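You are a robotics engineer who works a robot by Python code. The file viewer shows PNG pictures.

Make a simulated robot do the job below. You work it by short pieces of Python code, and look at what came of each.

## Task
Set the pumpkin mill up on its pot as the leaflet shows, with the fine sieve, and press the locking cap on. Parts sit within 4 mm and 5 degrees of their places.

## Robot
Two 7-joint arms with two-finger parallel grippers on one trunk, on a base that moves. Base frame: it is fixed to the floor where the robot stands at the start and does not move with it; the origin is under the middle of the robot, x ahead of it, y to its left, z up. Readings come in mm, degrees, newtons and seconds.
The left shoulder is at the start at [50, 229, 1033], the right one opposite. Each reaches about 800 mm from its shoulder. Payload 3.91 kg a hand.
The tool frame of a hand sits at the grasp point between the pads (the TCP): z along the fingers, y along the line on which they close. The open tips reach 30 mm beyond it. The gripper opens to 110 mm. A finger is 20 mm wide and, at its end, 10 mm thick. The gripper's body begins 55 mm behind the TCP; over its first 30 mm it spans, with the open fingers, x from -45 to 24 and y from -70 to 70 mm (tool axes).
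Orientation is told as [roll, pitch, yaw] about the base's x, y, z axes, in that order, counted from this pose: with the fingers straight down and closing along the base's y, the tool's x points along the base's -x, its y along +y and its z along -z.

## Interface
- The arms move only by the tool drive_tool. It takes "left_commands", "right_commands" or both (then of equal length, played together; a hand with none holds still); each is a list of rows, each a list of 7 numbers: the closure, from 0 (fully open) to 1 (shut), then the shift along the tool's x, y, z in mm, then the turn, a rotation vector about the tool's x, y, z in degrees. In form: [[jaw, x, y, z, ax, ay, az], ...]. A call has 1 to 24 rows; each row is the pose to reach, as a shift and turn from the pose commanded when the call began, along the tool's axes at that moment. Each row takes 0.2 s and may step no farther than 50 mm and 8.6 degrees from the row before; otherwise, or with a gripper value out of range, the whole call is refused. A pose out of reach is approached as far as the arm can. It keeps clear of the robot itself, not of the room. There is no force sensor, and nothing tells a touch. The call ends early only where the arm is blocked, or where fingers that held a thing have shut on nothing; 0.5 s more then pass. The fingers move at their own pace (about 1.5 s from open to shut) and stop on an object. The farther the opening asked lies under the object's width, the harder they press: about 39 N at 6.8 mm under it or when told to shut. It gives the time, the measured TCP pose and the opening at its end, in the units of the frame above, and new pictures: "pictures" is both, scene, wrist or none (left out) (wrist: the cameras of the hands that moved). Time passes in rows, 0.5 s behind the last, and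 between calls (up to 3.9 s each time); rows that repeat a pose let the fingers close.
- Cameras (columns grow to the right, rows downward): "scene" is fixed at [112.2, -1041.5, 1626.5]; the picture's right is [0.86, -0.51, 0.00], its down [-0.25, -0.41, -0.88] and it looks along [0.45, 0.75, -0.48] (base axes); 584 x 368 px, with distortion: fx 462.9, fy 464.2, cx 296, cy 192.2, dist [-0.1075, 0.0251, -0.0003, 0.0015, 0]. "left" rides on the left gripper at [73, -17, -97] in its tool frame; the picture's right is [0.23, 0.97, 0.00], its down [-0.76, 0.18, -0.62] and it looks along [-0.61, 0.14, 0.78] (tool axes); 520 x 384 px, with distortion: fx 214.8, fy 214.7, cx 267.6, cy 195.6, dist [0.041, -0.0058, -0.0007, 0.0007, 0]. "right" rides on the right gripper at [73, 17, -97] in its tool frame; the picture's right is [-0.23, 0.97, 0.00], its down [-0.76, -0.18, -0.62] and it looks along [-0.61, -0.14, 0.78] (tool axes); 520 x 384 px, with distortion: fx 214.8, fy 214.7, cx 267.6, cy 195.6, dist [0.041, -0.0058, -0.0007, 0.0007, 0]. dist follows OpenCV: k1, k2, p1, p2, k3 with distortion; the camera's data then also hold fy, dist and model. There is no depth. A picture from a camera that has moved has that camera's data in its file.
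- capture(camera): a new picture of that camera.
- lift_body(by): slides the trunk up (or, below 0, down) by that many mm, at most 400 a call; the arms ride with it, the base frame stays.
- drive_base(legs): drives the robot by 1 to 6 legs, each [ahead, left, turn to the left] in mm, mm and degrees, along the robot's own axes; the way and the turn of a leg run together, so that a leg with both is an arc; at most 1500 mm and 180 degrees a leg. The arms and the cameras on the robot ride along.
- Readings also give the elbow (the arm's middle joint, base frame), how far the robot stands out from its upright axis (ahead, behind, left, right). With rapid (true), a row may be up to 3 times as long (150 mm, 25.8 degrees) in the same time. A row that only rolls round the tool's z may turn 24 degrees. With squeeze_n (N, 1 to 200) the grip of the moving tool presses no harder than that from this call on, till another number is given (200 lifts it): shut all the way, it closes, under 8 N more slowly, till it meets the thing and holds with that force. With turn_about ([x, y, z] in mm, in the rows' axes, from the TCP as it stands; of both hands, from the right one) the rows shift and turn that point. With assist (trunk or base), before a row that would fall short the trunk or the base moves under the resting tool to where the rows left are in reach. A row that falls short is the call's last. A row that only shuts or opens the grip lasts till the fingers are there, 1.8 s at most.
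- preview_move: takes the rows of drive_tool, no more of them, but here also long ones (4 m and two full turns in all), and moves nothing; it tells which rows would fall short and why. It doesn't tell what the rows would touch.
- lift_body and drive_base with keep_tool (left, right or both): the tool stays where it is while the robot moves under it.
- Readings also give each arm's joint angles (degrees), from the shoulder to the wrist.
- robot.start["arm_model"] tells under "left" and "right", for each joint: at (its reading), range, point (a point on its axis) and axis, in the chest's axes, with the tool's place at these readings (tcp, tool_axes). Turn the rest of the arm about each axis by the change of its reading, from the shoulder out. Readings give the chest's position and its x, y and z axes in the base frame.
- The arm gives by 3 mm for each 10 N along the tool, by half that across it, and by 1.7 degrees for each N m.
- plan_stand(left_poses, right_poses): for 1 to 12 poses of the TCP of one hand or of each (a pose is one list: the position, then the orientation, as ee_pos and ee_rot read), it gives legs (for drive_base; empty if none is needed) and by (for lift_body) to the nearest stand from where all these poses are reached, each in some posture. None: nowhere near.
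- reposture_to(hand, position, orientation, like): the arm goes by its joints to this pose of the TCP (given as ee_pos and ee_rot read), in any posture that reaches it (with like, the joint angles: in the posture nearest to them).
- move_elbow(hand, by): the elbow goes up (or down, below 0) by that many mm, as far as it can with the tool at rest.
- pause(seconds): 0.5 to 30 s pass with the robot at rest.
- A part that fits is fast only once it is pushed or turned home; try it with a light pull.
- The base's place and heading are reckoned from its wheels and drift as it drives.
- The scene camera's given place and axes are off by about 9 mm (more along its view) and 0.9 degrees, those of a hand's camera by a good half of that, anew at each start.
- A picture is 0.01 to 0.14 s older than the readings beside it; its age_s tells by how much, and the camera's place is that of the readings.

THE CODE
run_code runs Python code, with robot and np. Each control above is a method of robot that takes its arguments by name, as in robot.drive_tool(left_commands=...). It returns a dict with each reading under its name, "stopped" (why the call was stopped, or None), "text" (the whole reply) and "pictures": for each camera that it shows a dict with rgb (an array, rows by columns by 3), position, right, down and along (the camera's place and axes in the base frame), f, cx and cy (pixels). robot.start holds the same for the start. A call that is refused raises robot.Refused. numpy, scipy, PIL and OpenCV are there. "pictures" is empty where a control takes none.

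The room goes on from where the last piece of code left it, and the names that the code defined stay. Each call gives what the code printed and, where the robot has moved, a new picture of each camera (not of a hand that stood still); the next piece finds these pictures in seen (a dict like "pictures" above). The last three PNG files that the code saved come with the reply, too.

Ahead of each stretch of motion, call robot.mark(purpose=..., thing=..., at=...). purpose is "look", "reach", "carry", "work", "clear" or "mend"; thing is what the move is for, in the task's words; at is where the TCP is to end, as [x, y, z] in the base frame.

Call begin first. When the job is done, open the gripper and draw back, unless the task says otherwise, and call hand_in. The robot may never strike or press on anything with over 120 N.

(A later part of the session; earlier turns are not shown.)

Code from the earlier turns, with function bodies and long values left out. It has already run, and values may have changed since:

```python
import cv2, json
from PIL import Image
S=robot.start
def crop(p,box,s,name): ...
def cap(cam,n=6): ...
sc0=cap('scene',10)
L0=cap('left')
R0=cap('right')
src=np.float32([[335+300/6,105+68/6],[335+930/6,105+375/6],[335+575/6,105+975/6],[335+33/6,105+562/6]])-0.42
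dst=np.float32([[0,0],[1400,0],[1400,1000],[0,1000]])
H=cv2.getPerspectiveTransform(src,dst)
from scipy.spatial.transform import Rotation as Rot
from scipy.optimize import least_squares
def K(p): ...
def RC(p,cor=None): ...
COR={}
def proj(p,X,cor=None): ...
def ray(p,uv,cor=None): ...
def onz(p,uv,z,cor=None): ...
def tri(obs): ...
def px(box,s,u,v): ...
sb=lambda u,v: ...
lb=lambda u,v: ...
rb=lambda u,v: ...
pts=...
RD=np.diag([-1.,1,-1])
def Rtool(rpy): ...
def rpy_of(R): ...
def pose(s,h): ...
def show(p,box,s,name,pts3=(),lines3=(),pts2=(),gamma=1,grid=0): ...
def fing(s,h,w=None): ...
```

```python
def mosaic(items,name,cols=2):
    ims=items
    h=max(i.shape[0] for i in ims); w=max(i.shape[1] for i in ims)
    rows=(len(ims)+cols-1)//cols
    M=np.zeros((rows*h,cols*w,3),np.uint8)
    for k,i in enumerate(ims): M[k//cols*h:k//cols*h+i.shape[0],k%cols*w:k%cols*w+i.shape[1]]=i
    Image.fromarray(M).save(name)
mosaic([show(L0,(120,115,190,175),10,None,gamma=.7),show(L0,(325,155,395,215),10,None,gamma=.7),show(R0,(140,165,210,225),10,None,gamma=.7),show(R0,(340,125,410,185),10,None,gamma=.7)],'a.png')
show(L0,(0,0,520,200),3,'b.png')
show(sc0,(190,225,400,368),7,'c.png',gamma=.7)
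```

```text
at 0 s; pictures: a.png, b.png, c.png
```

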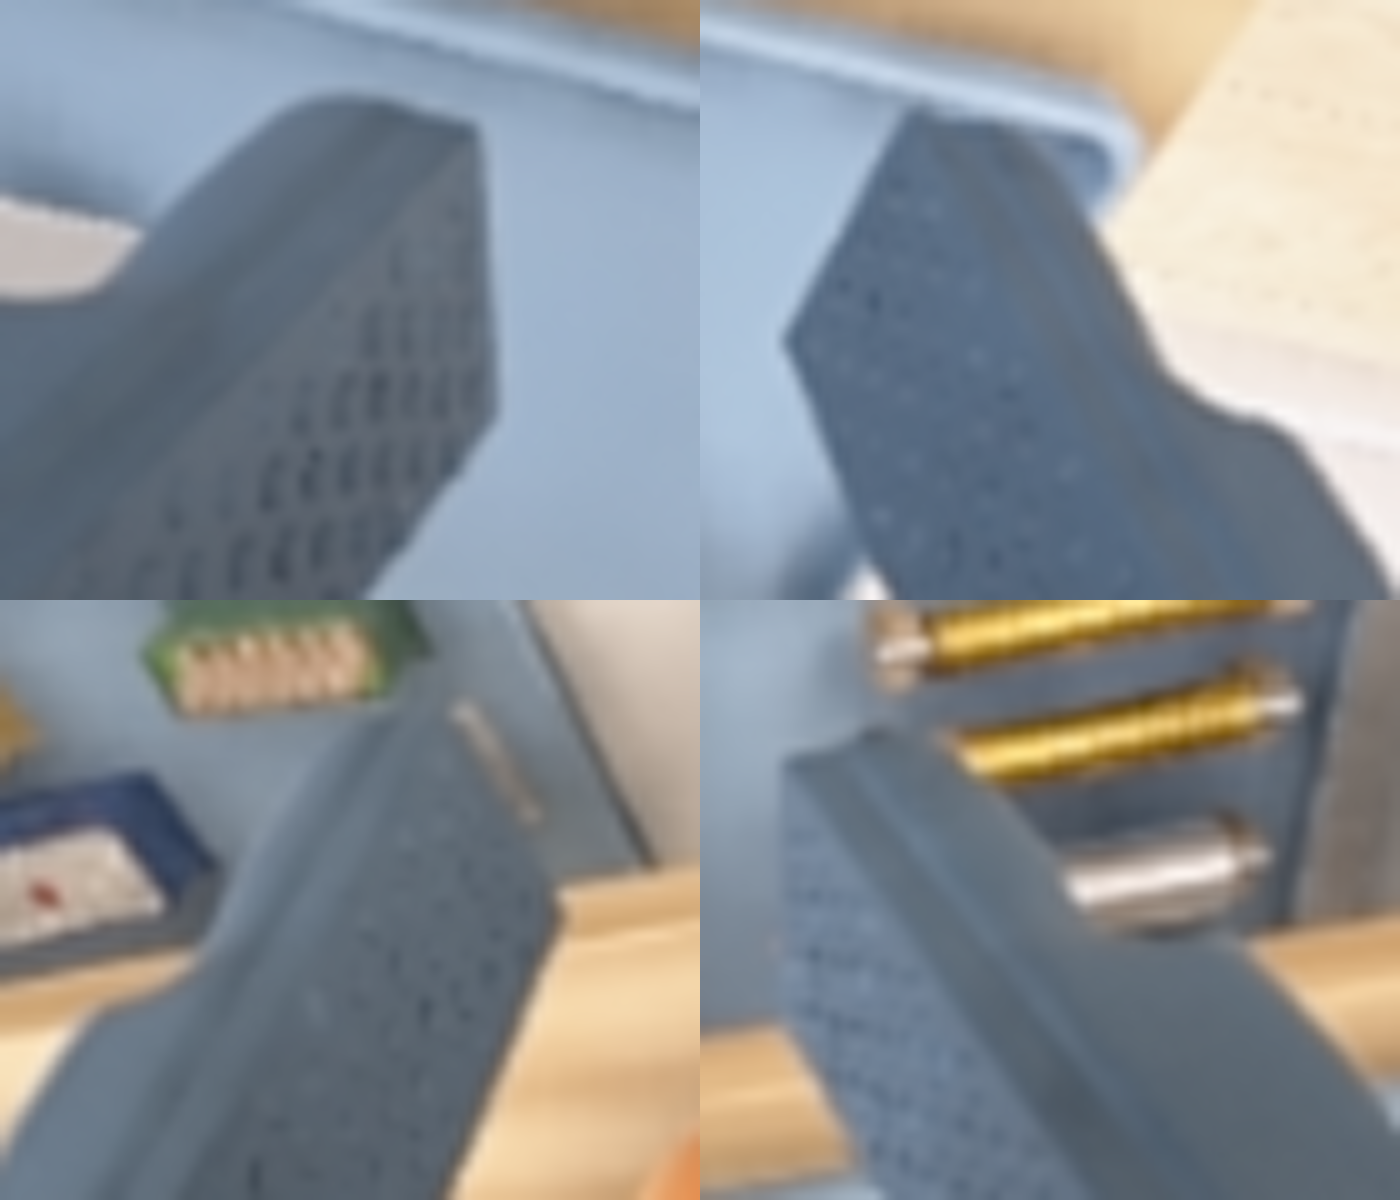

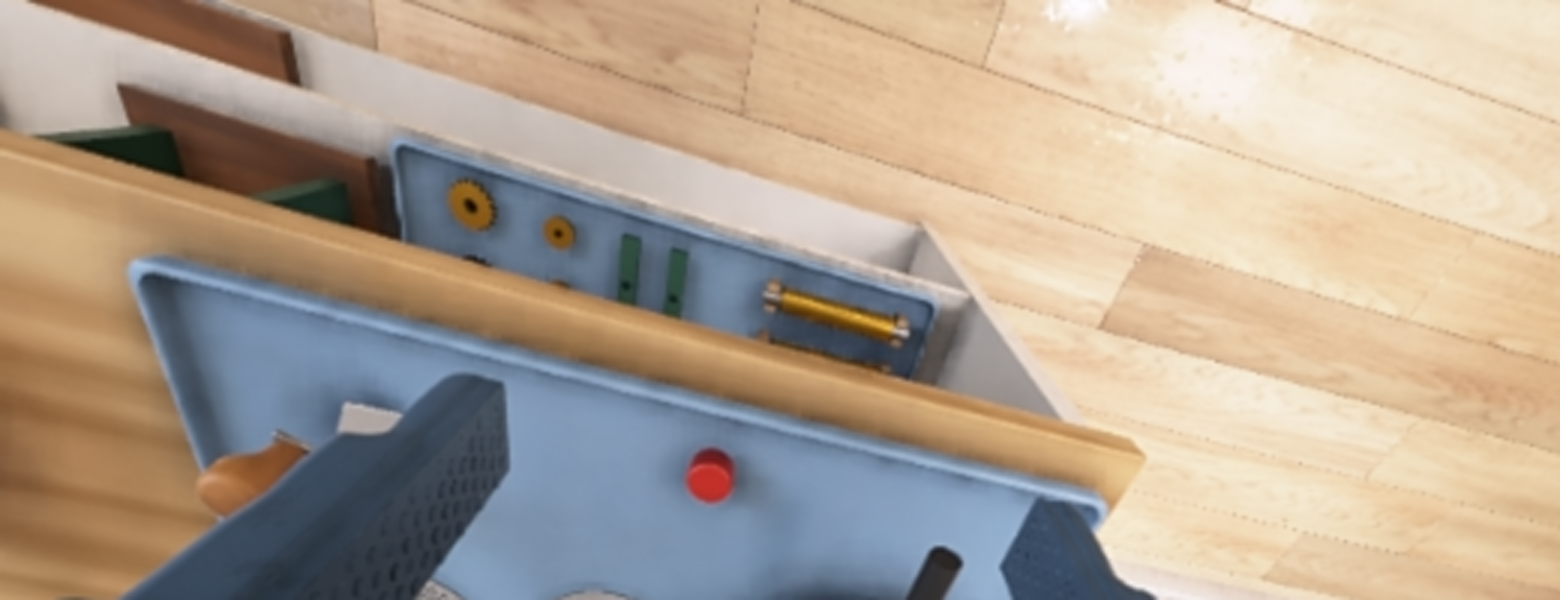

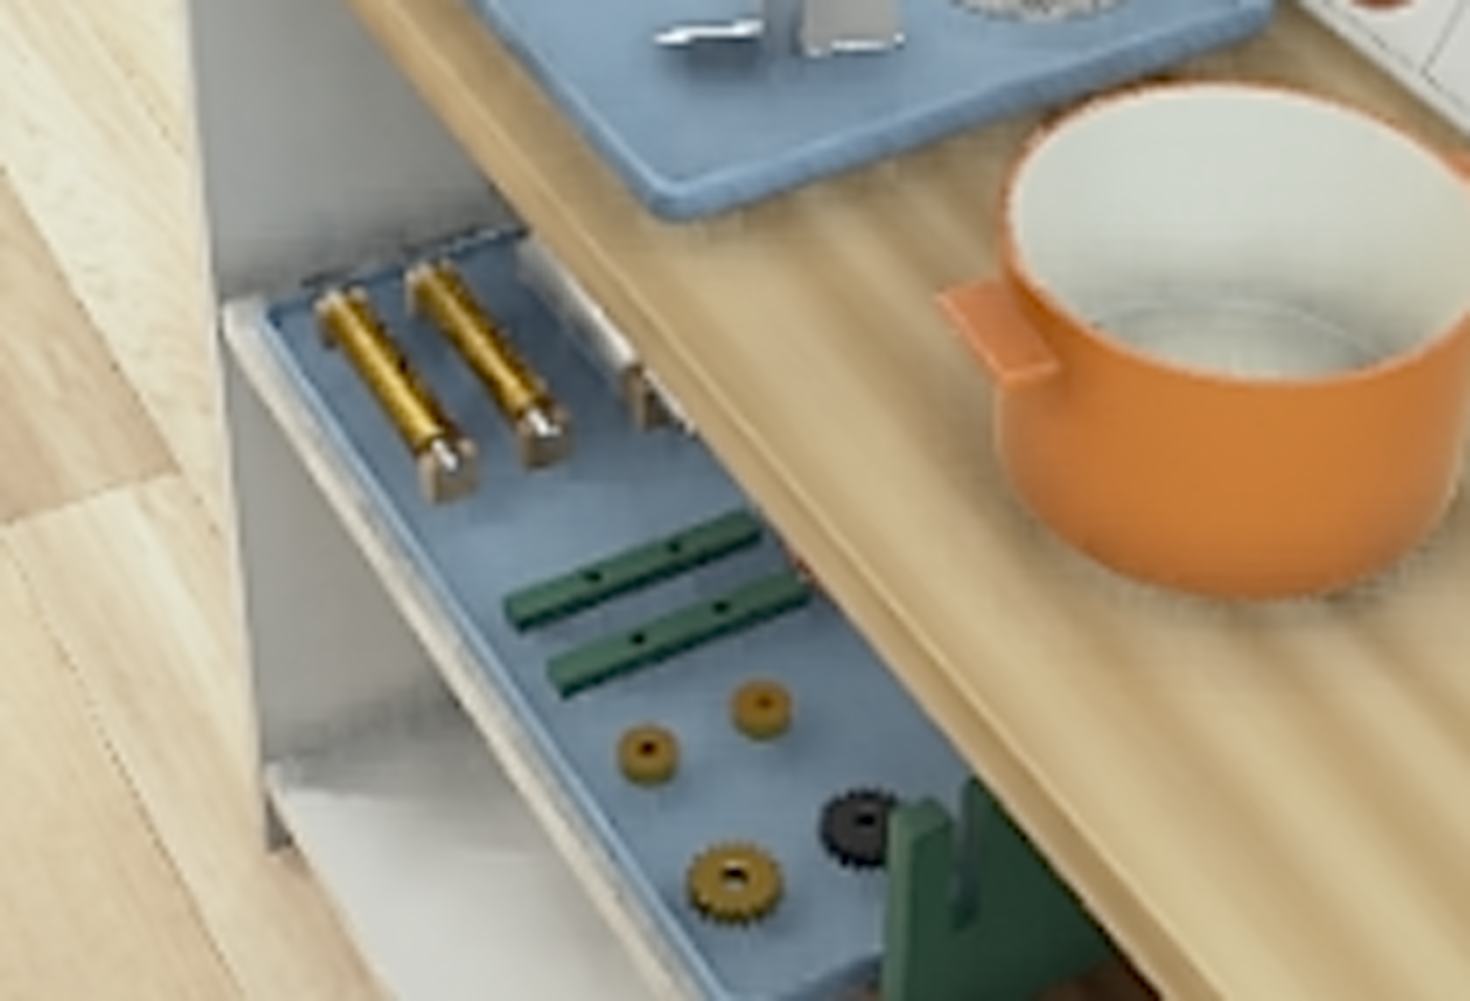

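```python
L0['st']=S;R0['st']=S;sc0['st']=S
s7=lambda u,v:px((190,225),7,u,v); l3=lambda u,v:px((0,0),3,u,v); r3=lambda u,v:px((0,100),3,u,v); s9=lambda u,v:px((140,80),9,u,v)
sp=lambda u,v:px((315,225),10,u,v); sw=lambda u,v:px((220,135),12,u,v); sv=lambda u,v:px((260,160),12,u,v)
pts.pop('tablecorner',None)
pts['gear1']=[(sc0,s7(735,877)),(L0,l3(471,206)),(R0,r3(848,131))]
pts['gear2']=[(sc0,s7(648,748)),(L0,l3(558,234)),(R0,r3(909,121))]
pts['gear3']=[(sc0,s7(763,702)),(R0,r3(913,160))]
pts['gear4']=[(sc0,s7(867,822)),(R0,r3(856,174))]
pts['bar1']=[(sc0,s7(638,638)),(L0,l3(627,285)),(R0,r3(961,131))]
pts['bar2']=[(sc0,s7(594,577)),(L0,l3(673,298)),(R0,r3(997,124))]
pts['shelfc']=[(sc0,s7(224,305)),(L0,l3(968,292)),(R0,r3(1247,10))]
pts['earA']=[(sc0,sp(90,424)),(R0,rb(224,311))]
pts['earB']=[(sc0,sp(183,540)),(R0,rb(152,316))]
pts['tubetop']=[(sc0,sv(490,533)),(R0,rb(634,355))]
pts['knobtop']=[(sc0,sv(220,440)),(L0,lb(178,369)),(R0,rb(682,324))]
# known tool points: (picture, hand, tool xyz, uv, sigma)
TP=[(L0,'left',[10,-55,30],px((120,115),10,480,122),.7),(L0,'left',[-10,-55,30],px((120,115),10,500,415),.7),
(L0,'left',[10,55,30],px((325,155),10,212,104),.7),(L0,'left',[-10,55,30],px((325,155),10,82,342),.7),
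(R0,'right',[-10,-55,30],px((140,165),10,565,312),.7),(R0,'right',[10,-55,30],px((140,165),10,432,85),1.5),
(R0,'right',[10,55,30],px((340,125),10,82,160),.7),(R0,'right',[-10,55,30],px((340,125),10,80,425),1.2),
(sc0,'left',[0,55,30],s9(541,493),.7),(sc0,'left',[0,-63,30],s9(677,621),.7),(sc0,'right',[0,-63,30],s9(297,900),.7)]
TS={'s1':[(L0,r3(144,447)),(R0,r3(310,597))],'s2':[(L0,r3(470,484)),(R0,r3(496,569))],'s3':[(L0,r3(1088,563)),(R0,r3(1004,499))],'s4':[(L0,r3(1306,595)),(R0,r3(1256,468))]}
circ={'potrim':dict(x=[730,-300,960,85],obs=[(sc0,[sp(*a) for a in[(188,300),(232,197),(330,143),(480,120),(620,133),(750,180),(845,260),(884,360),(850,450),(740,520),(580,548),(420,525),(290,460),(215,380)]]),(R0,[rb(*a) for a in[(100,415),(120,376),(160,357),(205,352),(260,361),(305,385),(328,408)]])]),
'bowlrim':dict(x=[780,240,965,90],obs=[(sc0,[sw(*a) for a in[(358,265),(400,195),(520,138),(680,120),(830,135),(950,185),(1003,260),(950,330),(820,378),(680,392),(520,378),(400,328)]]),(L0,[lb(*a) for a in[(843,682),(880,640),(940,610),(1020,597),(1100,608),(1165,643),(1197,690),(1198,730)]])]),
'flange':dict(x=[780,240,905,88],obs=[(sc0,[sw(*a) for a in[(368,425),(400,482),(520,545),(680,562),(830,545),(940,495),(987,425)]]),(L0,[lb(*a) for a in[(851,640),(870,585),(930,541),(1010,526),(1060,530),(1145,568),(1175,625)]])]),
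'fine':dict(x=[820,-50,870,55],obs=[(sc0,[sv(*a) for a in[(707,680),(760,605),(870,568),(1020,578),(1110,625),(1150,700),(1095,778),(950,812),(800,780),(730,730)]]),(L0,[lb(*a) for a in[(462,494),(505,524),(531,575),(515,612),(465,629),(410,624)]])]),
'coarseC':dict(x=[822,78,870,55],obs=[(sc0,[sv(*a) for a in[(390,450),(440,380),(540,350),(680,360),(765,402),(795,460),(750,525),(620,556)]]),(L0,[lb(*a) for a in[(587,565),(610,522),(670,506),(740,524),(782,565),(788,615),(750,647),(700,653),(630,627),(597,595)]])])}
def cres(p,uv,c,cor):
    X=onz(p,np.array(uv),c[2],cor); a=np.arctan2(X[:,1]-c[1],X[:,0]-c[0])
    f=lambda a:proj(p,np.c_[c[0]+c[3]*np.cos(a),c[1]+c[3]*np.sin(a),np.full(len(a),c[2])],cor)
    u=f(a); t=f(a+1e-3)-u; t/=np.linalg.norm(t,axis=1)[:,None]; d=np.array(uv)-u
    return d[:,0]*t[:,1]-d[:,1]*t[:,0]
def ring(c,n=72):
    a=np.linspace(0,2*np.pi,n); return np.c_[c[0]+c[3]*np.cos(a),c[1]+c[3]*np.sin(a),np.full(n,c[2])]
V={}
def BA(extra=None,verbose=True):
    var={}
    for c in('scene','left','right'): var['cam_'+c]=np.zeros(6)
    for k,o in pts.items(): var[k]=V[k] if k in V else tri(o)[0]
    for k,c in circ.items(): var[k]=np.array(c['x'],float)
    for k,y in zip(TS,(-50,-25,25,50)): var[k]=np.array([24,y,-70.])
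    var['fg']=np.zeros(3)
    for k,v in XV.items(): var[k]=np.array(v,float)
    for i,p in enumerate(PICS): p['id']=i; var['n%d'%i]=np.zeros(6)
    for k in var:
        if k in V: var[k]=V[k]
    keys=list(var); idx=np.cumsum([0]+[len(var[k]) for k in keys])
    def un(x): return {k:x[idx[i]:idx[i+1]] for i,k in enumerate(keys)}
    def res(x,d=False):
        v=un(x); r={}
        co=lambda p:v['cam_'+p['cam']]+(v['n%d'%p['id']] if 'id' in p else 0)
        r['ps']=v['cam_scene']/[6,6,10,.6,.6,.6]
        for c in('left','right'): r['p'+c]=v['cam_'+c]/[3.5,3.5,5,.4,.4,.4]
        r['fg']=v['fg']/[.5,.5,.7]
        for i in range(len(PICS)): r['n%d'%i]=v['n%d'%i]/[.5,.5,.5,.1,.1,.1]
        for k,o in pts.items(): r[k]=np.concatenate([proj(p,v[k],co(p))-uv for p,uv in o])/SIG.get(k,.5)
        for k,c in circ.items(): r[k]=np.concatenate([cres(p,uv,v[k],co(p))*min(1,np.sqrt(12/len(uv))) for p,uv in c['obs']])/.5
        for k,o in TS.items():
            r[k]=np.concatenate([proj(p,pose(p['st'],p['cam'])[0]+pose(p['st'],p['cam'])[1]@v[k],co(p))-uv for p,uv in o])/.7
        r['sym']=np.r_[v['s1']-v['s4']*[1,-1,1],v['s2']-v['s3']*[1,-1,1]]/SYM
        r['TP']=np.concatenate([(proj(p,pose(p['st'],h)[0]+pose(p['st'],h)[1]@(t+np.sign(t)*v['fg']),co(p))-uv)/s for p,h,t,uv,s in TP])
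        if extra: r.update(extra(v,co))
        return r if d else np.concatenate(list(r.values()))
    o=least_squares(res,np.concatenate([var[k] for k in keys]),loss='soft_l1',f_scale=1.5,x_scale='jac',max_nfev=25)
    V.update(un(o.x))
    for c in('scene','left','right'): COR[c]=V['cam_'+c]
    sd=un(np.sqrt(np.diag(np.linalg.pinv(o.jac.T@o.jac)))); r=res(o.x,True)
    if verbose:
        for k in keys: print(k,V[k],'sd',sd[k],'max res %.1f'%np.abs(r[k]).max() if k in r else '')
        print('TP',r['TP'])
        for k in r:
            if k.startswith('x_'): print(k,r[k])
    return r
_pc={}
def pose(s,h):
    k=tuple(s[h+'_ee_rot'])
    if k not in _pc: _pc[k]=Rtool(k)
    return np.array(s[h+'_ee_pos'],float),_pc[k]
PICS=[L0,R0]; XV={}; SYM=100; SIG={'trayNR':1,'trayNL':1,'handle_end':.8,'knobtop':.8,'shelfc':1}
def ex(v,co): return {'x_c':np.r_[(v['bowlrim'][:2]-v['flange'][:2])/.3,(v['fine'][2:]-v['coarseC'][2:])/.3]}
r=BA(ex)
```

```text
cam_scene [-2.54  2.37 54.05 -0.16 -0.43 -0.48] sd [4.03 3.39 9.83 0.16 0.18 0.21] 
cam_left [ 6.66  2.85  4.43  0.02 -0.36 -0.03] sd [3.32 1.52 2.43 0.24 0.3  0.18] 
cam_right [ 2.94 -1.28 -2.93  0.14  0.49  0.25] sd [1.34 1.54 2.79 0.21 0.22 0.18] 
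captop [653.02 142.52 888.1 ] sd [2.28 1.57 3.88] max res 0.1
trayNR [ 606.76 -137.66  876.08] sd [2.29 2.68 3.83] max res 0.7
trayNL [616.8  375.53 882.02] sd [3.9  5.62 6.68] max res 0.8
handle_end [631.88 269.31 950.47] sd [2.95 2.68 4.52] max res 0.6
knobtop [639.82 -40.22 990.17] sd [1.91 1.94 3.11] max res 0.7
coarse [816.95  85.69 870.77] sd [3.81 2.08 4.32] max res 1.0
tubetop [698.31 -61.93 959.38] sd [3.29 2.14 3.95] max res 0.6
gear1 [ 636.6  -136.93  494.38] sd [3.45 3.23 7.19] max res 0.4
gear2 [639.21 -54.45 499.45] sd [3.38 2.97 7.13] max res 0.4
gear3 [697.96 -56.75 500.8 ] sd [4.25 3.66 8.11] max res 0.5
gear4 [ 704.13 -138.52  494.31] sd [4.27 3.69 8.13] max res 0.4
bar1 [671.    12.99 496.63] sd [3.58 2.95 7.3 ] max res 0.3
bar2 [672.45  60.67 496.64] sd [3.59 2.98 7.38] max res 0.3
shelfc [600.85 362.73 485.33] sd [ 4.16  5.91 10.17] max res 0.1
earA [ 613.42 -308.75  943.44] sd [2.77 2.91 3.92] max res 1.0
earB [ 607.72 -354.23  943.72] sd [2.73 3.2  3.87] max res 0.4
potrim [ 710.14 -345.31  959.47   80.04] sd [3.38 3.08 3.73 0.88] max res 1.2
bowlrim [797.48 264.77 953.34  90.32] sd [3.33 2.21 3.62 0.95] max res 0.9
flange [797.43 264.86 900.91  87.78] sd [3.33 2.23 3.89 1.06] max res 1.3
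fine [829.88 -53.69 872.65  55.78] sd [3.53 2.3  3.89 0.58] max res 1.0
coarseC [818.11  87.69 872.67  55.74] sd [3.36 1.92 3.89 0.57] max res 1.9
s1 [ 18.77 -47.22 -63.99] sd [5.22 4.35 4.03] max res 0.8
s2 [ 21.91 -23.21 -65.93] sd [3.36 1.66 3.12] max res 0.6
s3 [ 25.43  25.9  -68.11] sd [1.29 1.   2.42] max res 0.3
s4 [ 25.77  45.03 -68.38] sd [1.38 1.39 2.45] max res 0.3
fg [-0.07  2.61 -2.51] sd [0.26 0.94 2.21] max res 5.2
n0 [ 2.66  0.41  0.46 -0.   -0.   -0.  ] sd [3.18 0.6  0.63 0.1  0.1  0.1 ] max res 5.3
n1 [ 0.69 -0.08  0.09  0.    0.04  0.01] sd [0.78 0.5  0.5  0.1  0.1  0.1 ] max res 1.4
TP [-9.29 -1.37 -8.33 -0.18 -0.68  0.21 -0.01  0.07 -8.09  0.44 -3.48  0.79  0.68 -3.85  0.37 -1.68  2.03  0.78  2.74  1.36 -1.19  0.75]
x_c [ 0.15 -0.31 -0.06  0.13]
at 0 s; pictures: none, as the robot has not moved
```

```python
import time
_ls=least_squares
def least_squares(f,x0,**kw):
    if 'max_nfev' in kw:
        o=_ls(f,x0,method='lm',max_nfev=12*len(x0))
        return o
    return _ls(f,x0,**kw)
V.clear(); COR.clear()
t=time.time(); r=BA(ex); print(time.time()-t)
```

```text
cam_scene [-1.21 -4.48 17.56 -0.82 -0.03 -0.46] sd [3.4  2.74 6.45 0.13 0.15 0.19] 
cam_left [ 6.85  1.39  7.99  0.02 -0.17 -0.2 ] sd [0.86 0.84 1.25 0.22 0.25 0.17] 
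cam_right [ 3.07 -3.2  -1.19  0.19 -0.01  0.08] sd [0.73 0.82 1.36 0.19 0.17 0.16] 
captop [660.3  141.05 874.06] sd [1.94 1.33 2.77] max res 0.1
trayNR [ 612.11 -145.23  864.38] sd [2.01 2.09 2.8 ] max res 1.0
trayNL [625.71 384.44 861.55] sd [3.64 5.21 5.81] max res 0.2
handle_end [639.9  272.9  935.39] sd [2.67 2.52 3.58] max res 0.2
knobtop [645.15 -45.08 981.74] sd [1.62 1.44 1.98] max res 1.3
coarse [830.36  83.03 855.3 ] sd [2.97 1.78 3.01] max res 1.0
tubetop [708.01 -65.69 946.75] sd [2.77 1.79 2.84] max res 0.0
gear1 [ 644.22 -147.2   466.17] sd [3.06 2.43 5.24] max res 0.4
gear2 [646.92 -62.21 471.07] sd [3.   2.35 5.22] max res 0.7
gear3 [707.71 -64.33 471.39] sd [3.82 3.16 6.38] max res 0.2
gear4 [ 713.94 -148.65  464.9 ] sd [3.83 3.01 6.37] max res 0.0
bar1 [679.99   7.31 467.25] sd [3.15 2.44 5.41] max res 0.6
bar2 [681.6   56.51 466.81] sd [3.16 2.53 5.5 ] max res 0.5
shelfc [608.12 368.64 452.31] sd [3.99 5.61 9.07] max res 0.6
earA [ 620.34 -318.63  932.12] sd [2.3  1.85 2.71] max res 0.9
earB [ 614.46 -365.34  932.52] sd [2.3  2.02 2.73] max res 0.4
potrim [ 721.13 -356.32  948.09   82.83] sd [2.63 1.85 2.51 0.67] max res 0.9
bowlrim [811.29 269.01 938.68  93.39] sd [2.51 1.9  2.36 0.74] max res 0.7
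flange [811.24 269.07 885.1   91.25] sd [2.51 1.91 2.59 0.84] max res 0.7
fine [843.89 -60.07 857.59  57.33] sd [2.65 1.74 2.57 0.47] max res 1.1
coarseC [831.33  84.95 857.53  57.33] sd [2.52 1.57 2.56 0.45] max res 1.9
s1 [ 21.79 -45.75 -63.05] sd [1.94 1.86 1.58] max res 0.1
s2 [ 22.11 -24.65 -63.17] sd [1.43 0.89 1.32] max res 0.1
s3 [ 22.52  25.5  -63.22] sd [0.99 0.58 1.11] max res 0.1
s4 [ 22.49  46.11 -63.17] sd [1.04 0.95 1.12] max res 0.1
fg [-0.24  0.32 -0.14] sd [0.2  0.4  0.68] max res 0.6
n0 [ 0.14  0.03  0.08  0.   -0.01 -0.01] sd [0.5 0.5 0.5 0.1 0.1 0.1] max res 0.3
n1 [ 0.06 -0.07 -0.01  0.01 -0.    0.01] sd [0.5 0.5 0.5 0.1 0.1 0.1] max res 0.1
TP [ 0.09 -0.39 -0.04  0.31 -0.3   0.28  0.28 -0.12  0.25  0.21  0.87  0.96 -0.23 -0.82  0.01 -0.42  0.67 -0.15  0.27 -0.42 -0.1  -0.42]
x_c [ 0.17 -0.23  0.19  0.01]
2.3356776237487793
at 0 s; pictures: none, as the robot has not moved
```

```python
SYM=.3
r=BA(ex,False)
for k in('cam_scene','cam_left','cam_right','potrim','bowlrim','flange','fine','tubetop','captop','handle_end','knobtop'): print(k,V[k])
show(sc0,(0,200,260,368),5,'a.png',gamma=.6)
show(R0,(200,0,320,60),8,'b.png',gamma=.6)
for z in(0,80,160,250): print(z,onz(sc0,(143,358),z),onz(R0,(255,11),z))
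print('table edge',onz(R0,np.array([r3(600,285),r3(1000,212),r3(1500,120),r3(100,365)]),840))
print('leaflet',onz(sc0,src[2:],850))
P=[[749,207,925,0,0,-45],[666,-287,1050,0,0,-141],[844,-60,950,0,0,-98],[844,-60,1130,0,0,-98],[721,-356,1150,0,0,-98],[721,-356,1020,0,0,-98],[708,-66,940,0,0,162],[660,141,886,0,0,-70]]
print(robot.plan_stand(right_poses=P)['text'])
```

```text
cam_scene [-1.13 -3.78 17.56 -0.8  -0.04 -0.4 ]
cam_left [ 6.19  1.35  8.09 -0.    0.02 -0.14]
cam_right [ 2.62 -3.06 -1.21  0.26  0.09  0.14]
potrim [ 721.13 -355.91  947.32   82.87]
bowlrim [811.72 269.98 938.3   93.54]
flange [811.66 270.07 884.68  91.38]
fine [844.19 -59.09 856.71  57.37]
tubetop [708.15 -65.12 946.31]
captop [660.4  141.82 873.72]
handle_end [639.66 273.43 935.91]
knobtop [645.31 -44.45 981.21]
0 [245.61 497.17   0.  ] [ 199.92 -164.19    0.  ]
80 [239.42 422.01  80.  ] [ 202.78 -161.55   80.  ]
160 [233.22 346.85 160.  ] [ 205.64 -158.92  160.  ]
250 [226.25 262.29 250.  ] [ 208.86 -155.96  250.  ]
table edge [[ 568.25 -390.21  840.  ]
 [ 573.44  -21.48  840.  ]
 [ 579.55  347.68  840.  ]
 [ 549.68 -911.53  840.  ]]
leaflet [[ 922.74 -381.64  850.  ]
 [ 924.73   37.22  850.  ]]
legs: [[225.0, 75.0, 0.0], [0.0, 0.0, 30.0]]
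by: 100.0
at 0 s; pictures: scene, a.png, b.png
```

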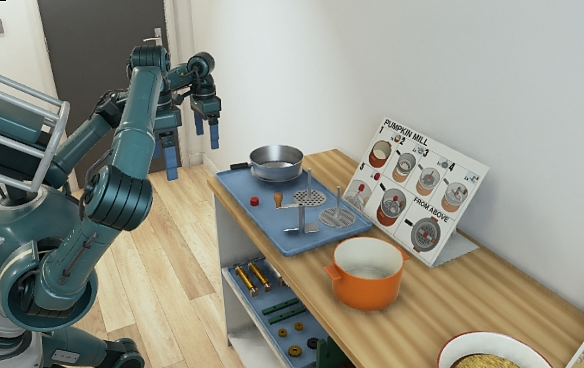

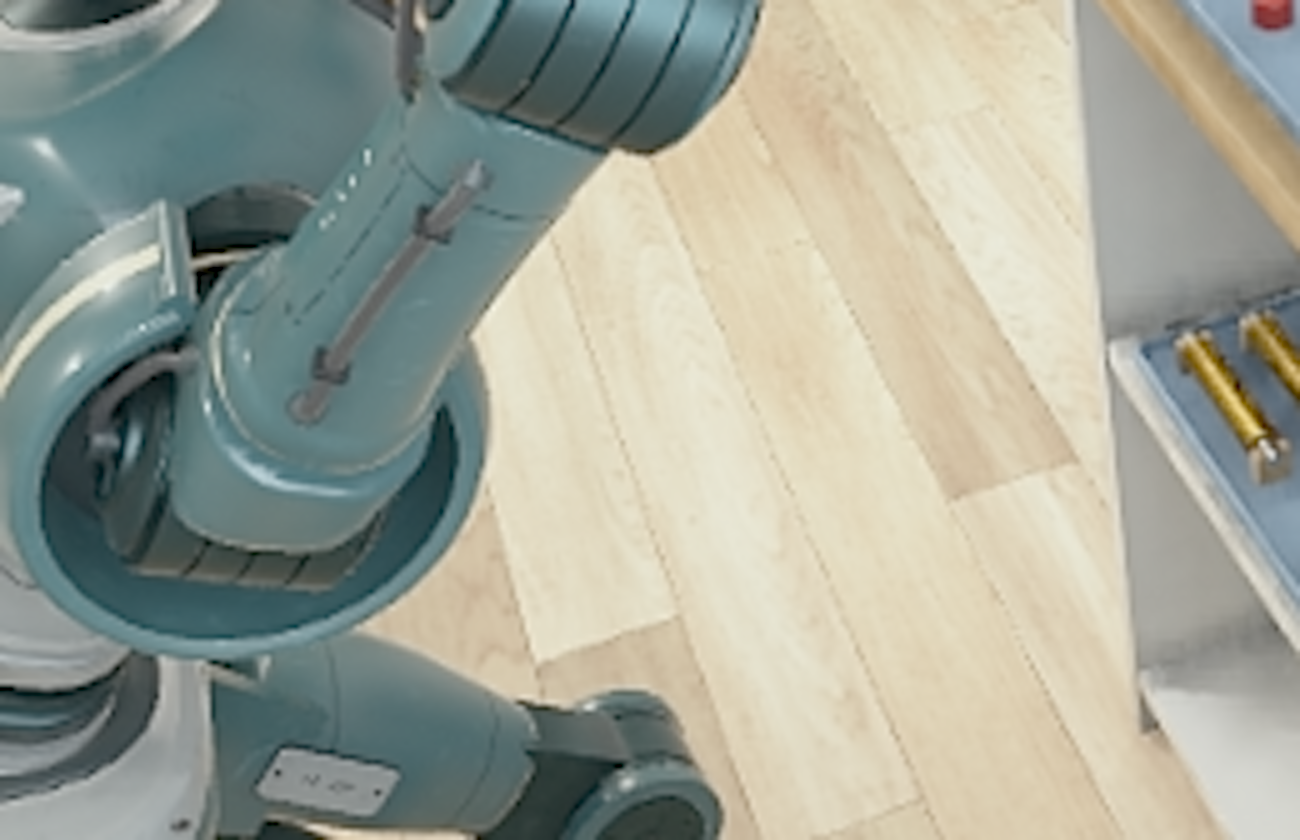

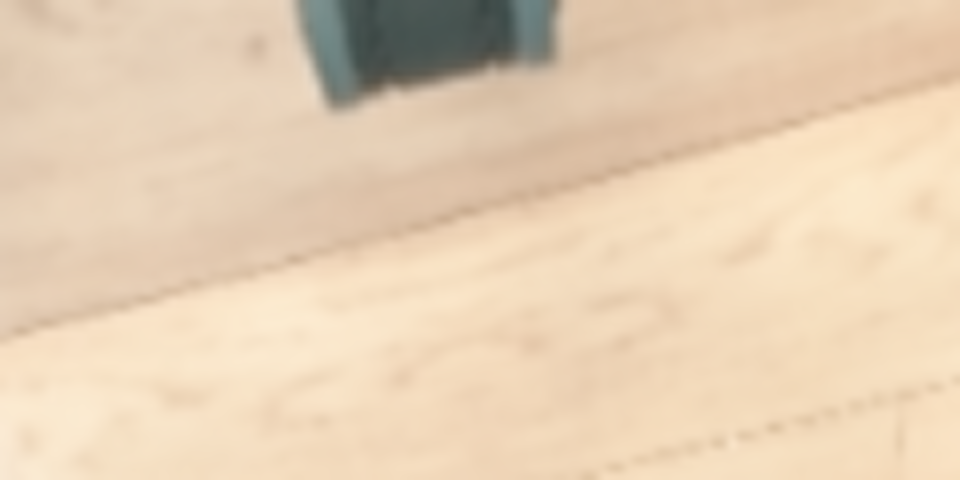

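```python
robot.mark(purpose="reach",thing="mill bowl",at=[750,208,925])
s=robot.lift_body(by=130,keep_tool='both'); print(s['text'])
s=robot.drive_base(legs=[[265,45,0]]); print(s['text'])
```

```text
time_s: 2.5
left_ee_pos: [528.9, 163.9, 1123.5]
left_ee_rot: [-0.1, 0.1, 0.1]
left_width: 110.0
left_joint angles: [108.7, 29.8, -91.8, 75.8, -75.9, 101.1, -132.8]
left_elbow: [314.5, 367.8, 1252.0]
right_ee_pos: [323.7, -139.2, 1218.1]
right_ee_rot: [0.0, 0.1, 0.0]
right_width: 109.9
right_joint angles: [141.7, 39.9, -101.6, 111.0, -45.5, 97.4, -110.1]
right_elbow: [209.3, -413.9, 1358.0]
trunk travel left (down, up): [-383.0, 120.0]
robot x, y, heading: [0.3, -1.0, 0.2]
stands out: [576.0, 295.0, 429.0, 476.0]
chest position: [-0.0, 0.3, 1162.2]
chest axes: [[1.0, 0.0, 0.0], [0.0, 1.0, 0.0], [0.0, 0.0, 1.0]]
time_s: 4.2
left_ee_pos: [803.2, 209.2, 1123.5]
left_ee_rot: [0.0, 0.2, -0.2]
left_width: 110.0
left_joint angles: [108.8, 29.7, -91.8, 75.7, -75.8, 101.3, -132.9]
left_elbow: [589.4, 412.2, 1257.1]
right_ee_pos: [595.4, -94.2, 1218.6]
right_ee_rot: [-0.1, 0.3, -0.1]
right_width: 109.9
right_joint angles: [141.8, 39.9, -101.6, 110.9, -45.4, 97.5, -110.2]
right_elbow: [477.6, -364.7, 1355.8]
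trunk travel left (down, up): [-382.0, 121.0]
robot x, y, heading: [274.3, 44.0, -0.4]
stands out: [578.0, 295.0, 429.0, 476.0]
chest position: [274.2, 46.9, 1163.1]
chest axes: [[1.0, -0.0039, -0.0019], [0.0039, 1.0, -0.0002], [0.0019, 0.0002, 1.0]]
at 4 s; pictures: scene, right, left
```

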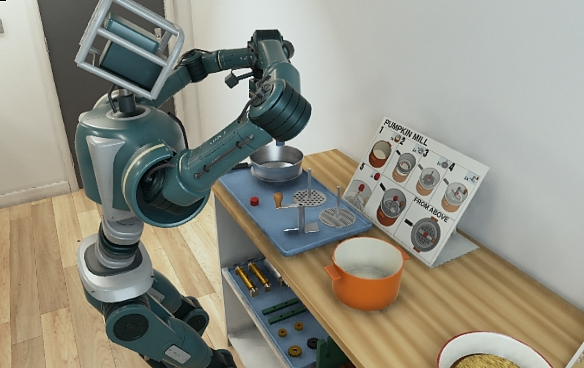

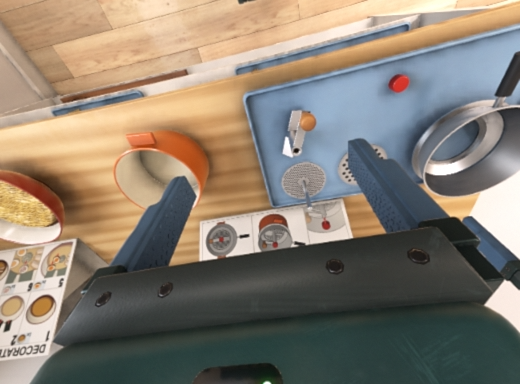

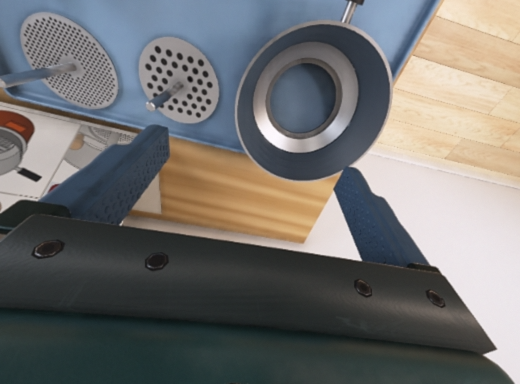

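```python
S1=s
def grab(cam,s,n=5):
    p=cap(cam,n); p['cam']=cam; p['st']=s
    if cam!='scene':
        P,R=pose(s,cam); Rc,C=RC(p,np.zeros(6)); print(cam,R.T@(C-P),np.array2string((R.T@Rc).T[2],precision=4))
    return p
L1=grab('left',s);R1=grab('right',s);sc1=grab('scene',s)
rings=lambda:[ring(V[k]) for k in circ]
show(L1,(220,0,410,195),6,'a.png',lines3=rings())
show(L1,(0,0,230,150),6,'b.png',lines3=rings())
show(R1,(230,50,520,220),5,'c.png',lines3=rings())
```

```text
left [ 73.08 -17.35 -97.95] [-0.6068  0.1418  0.7821]
right [ 71.44  16.21 -97.26] [-0.6079 -0.1407  0.7815]
at 4 s; pictures: a.png, b.png, c.png
```

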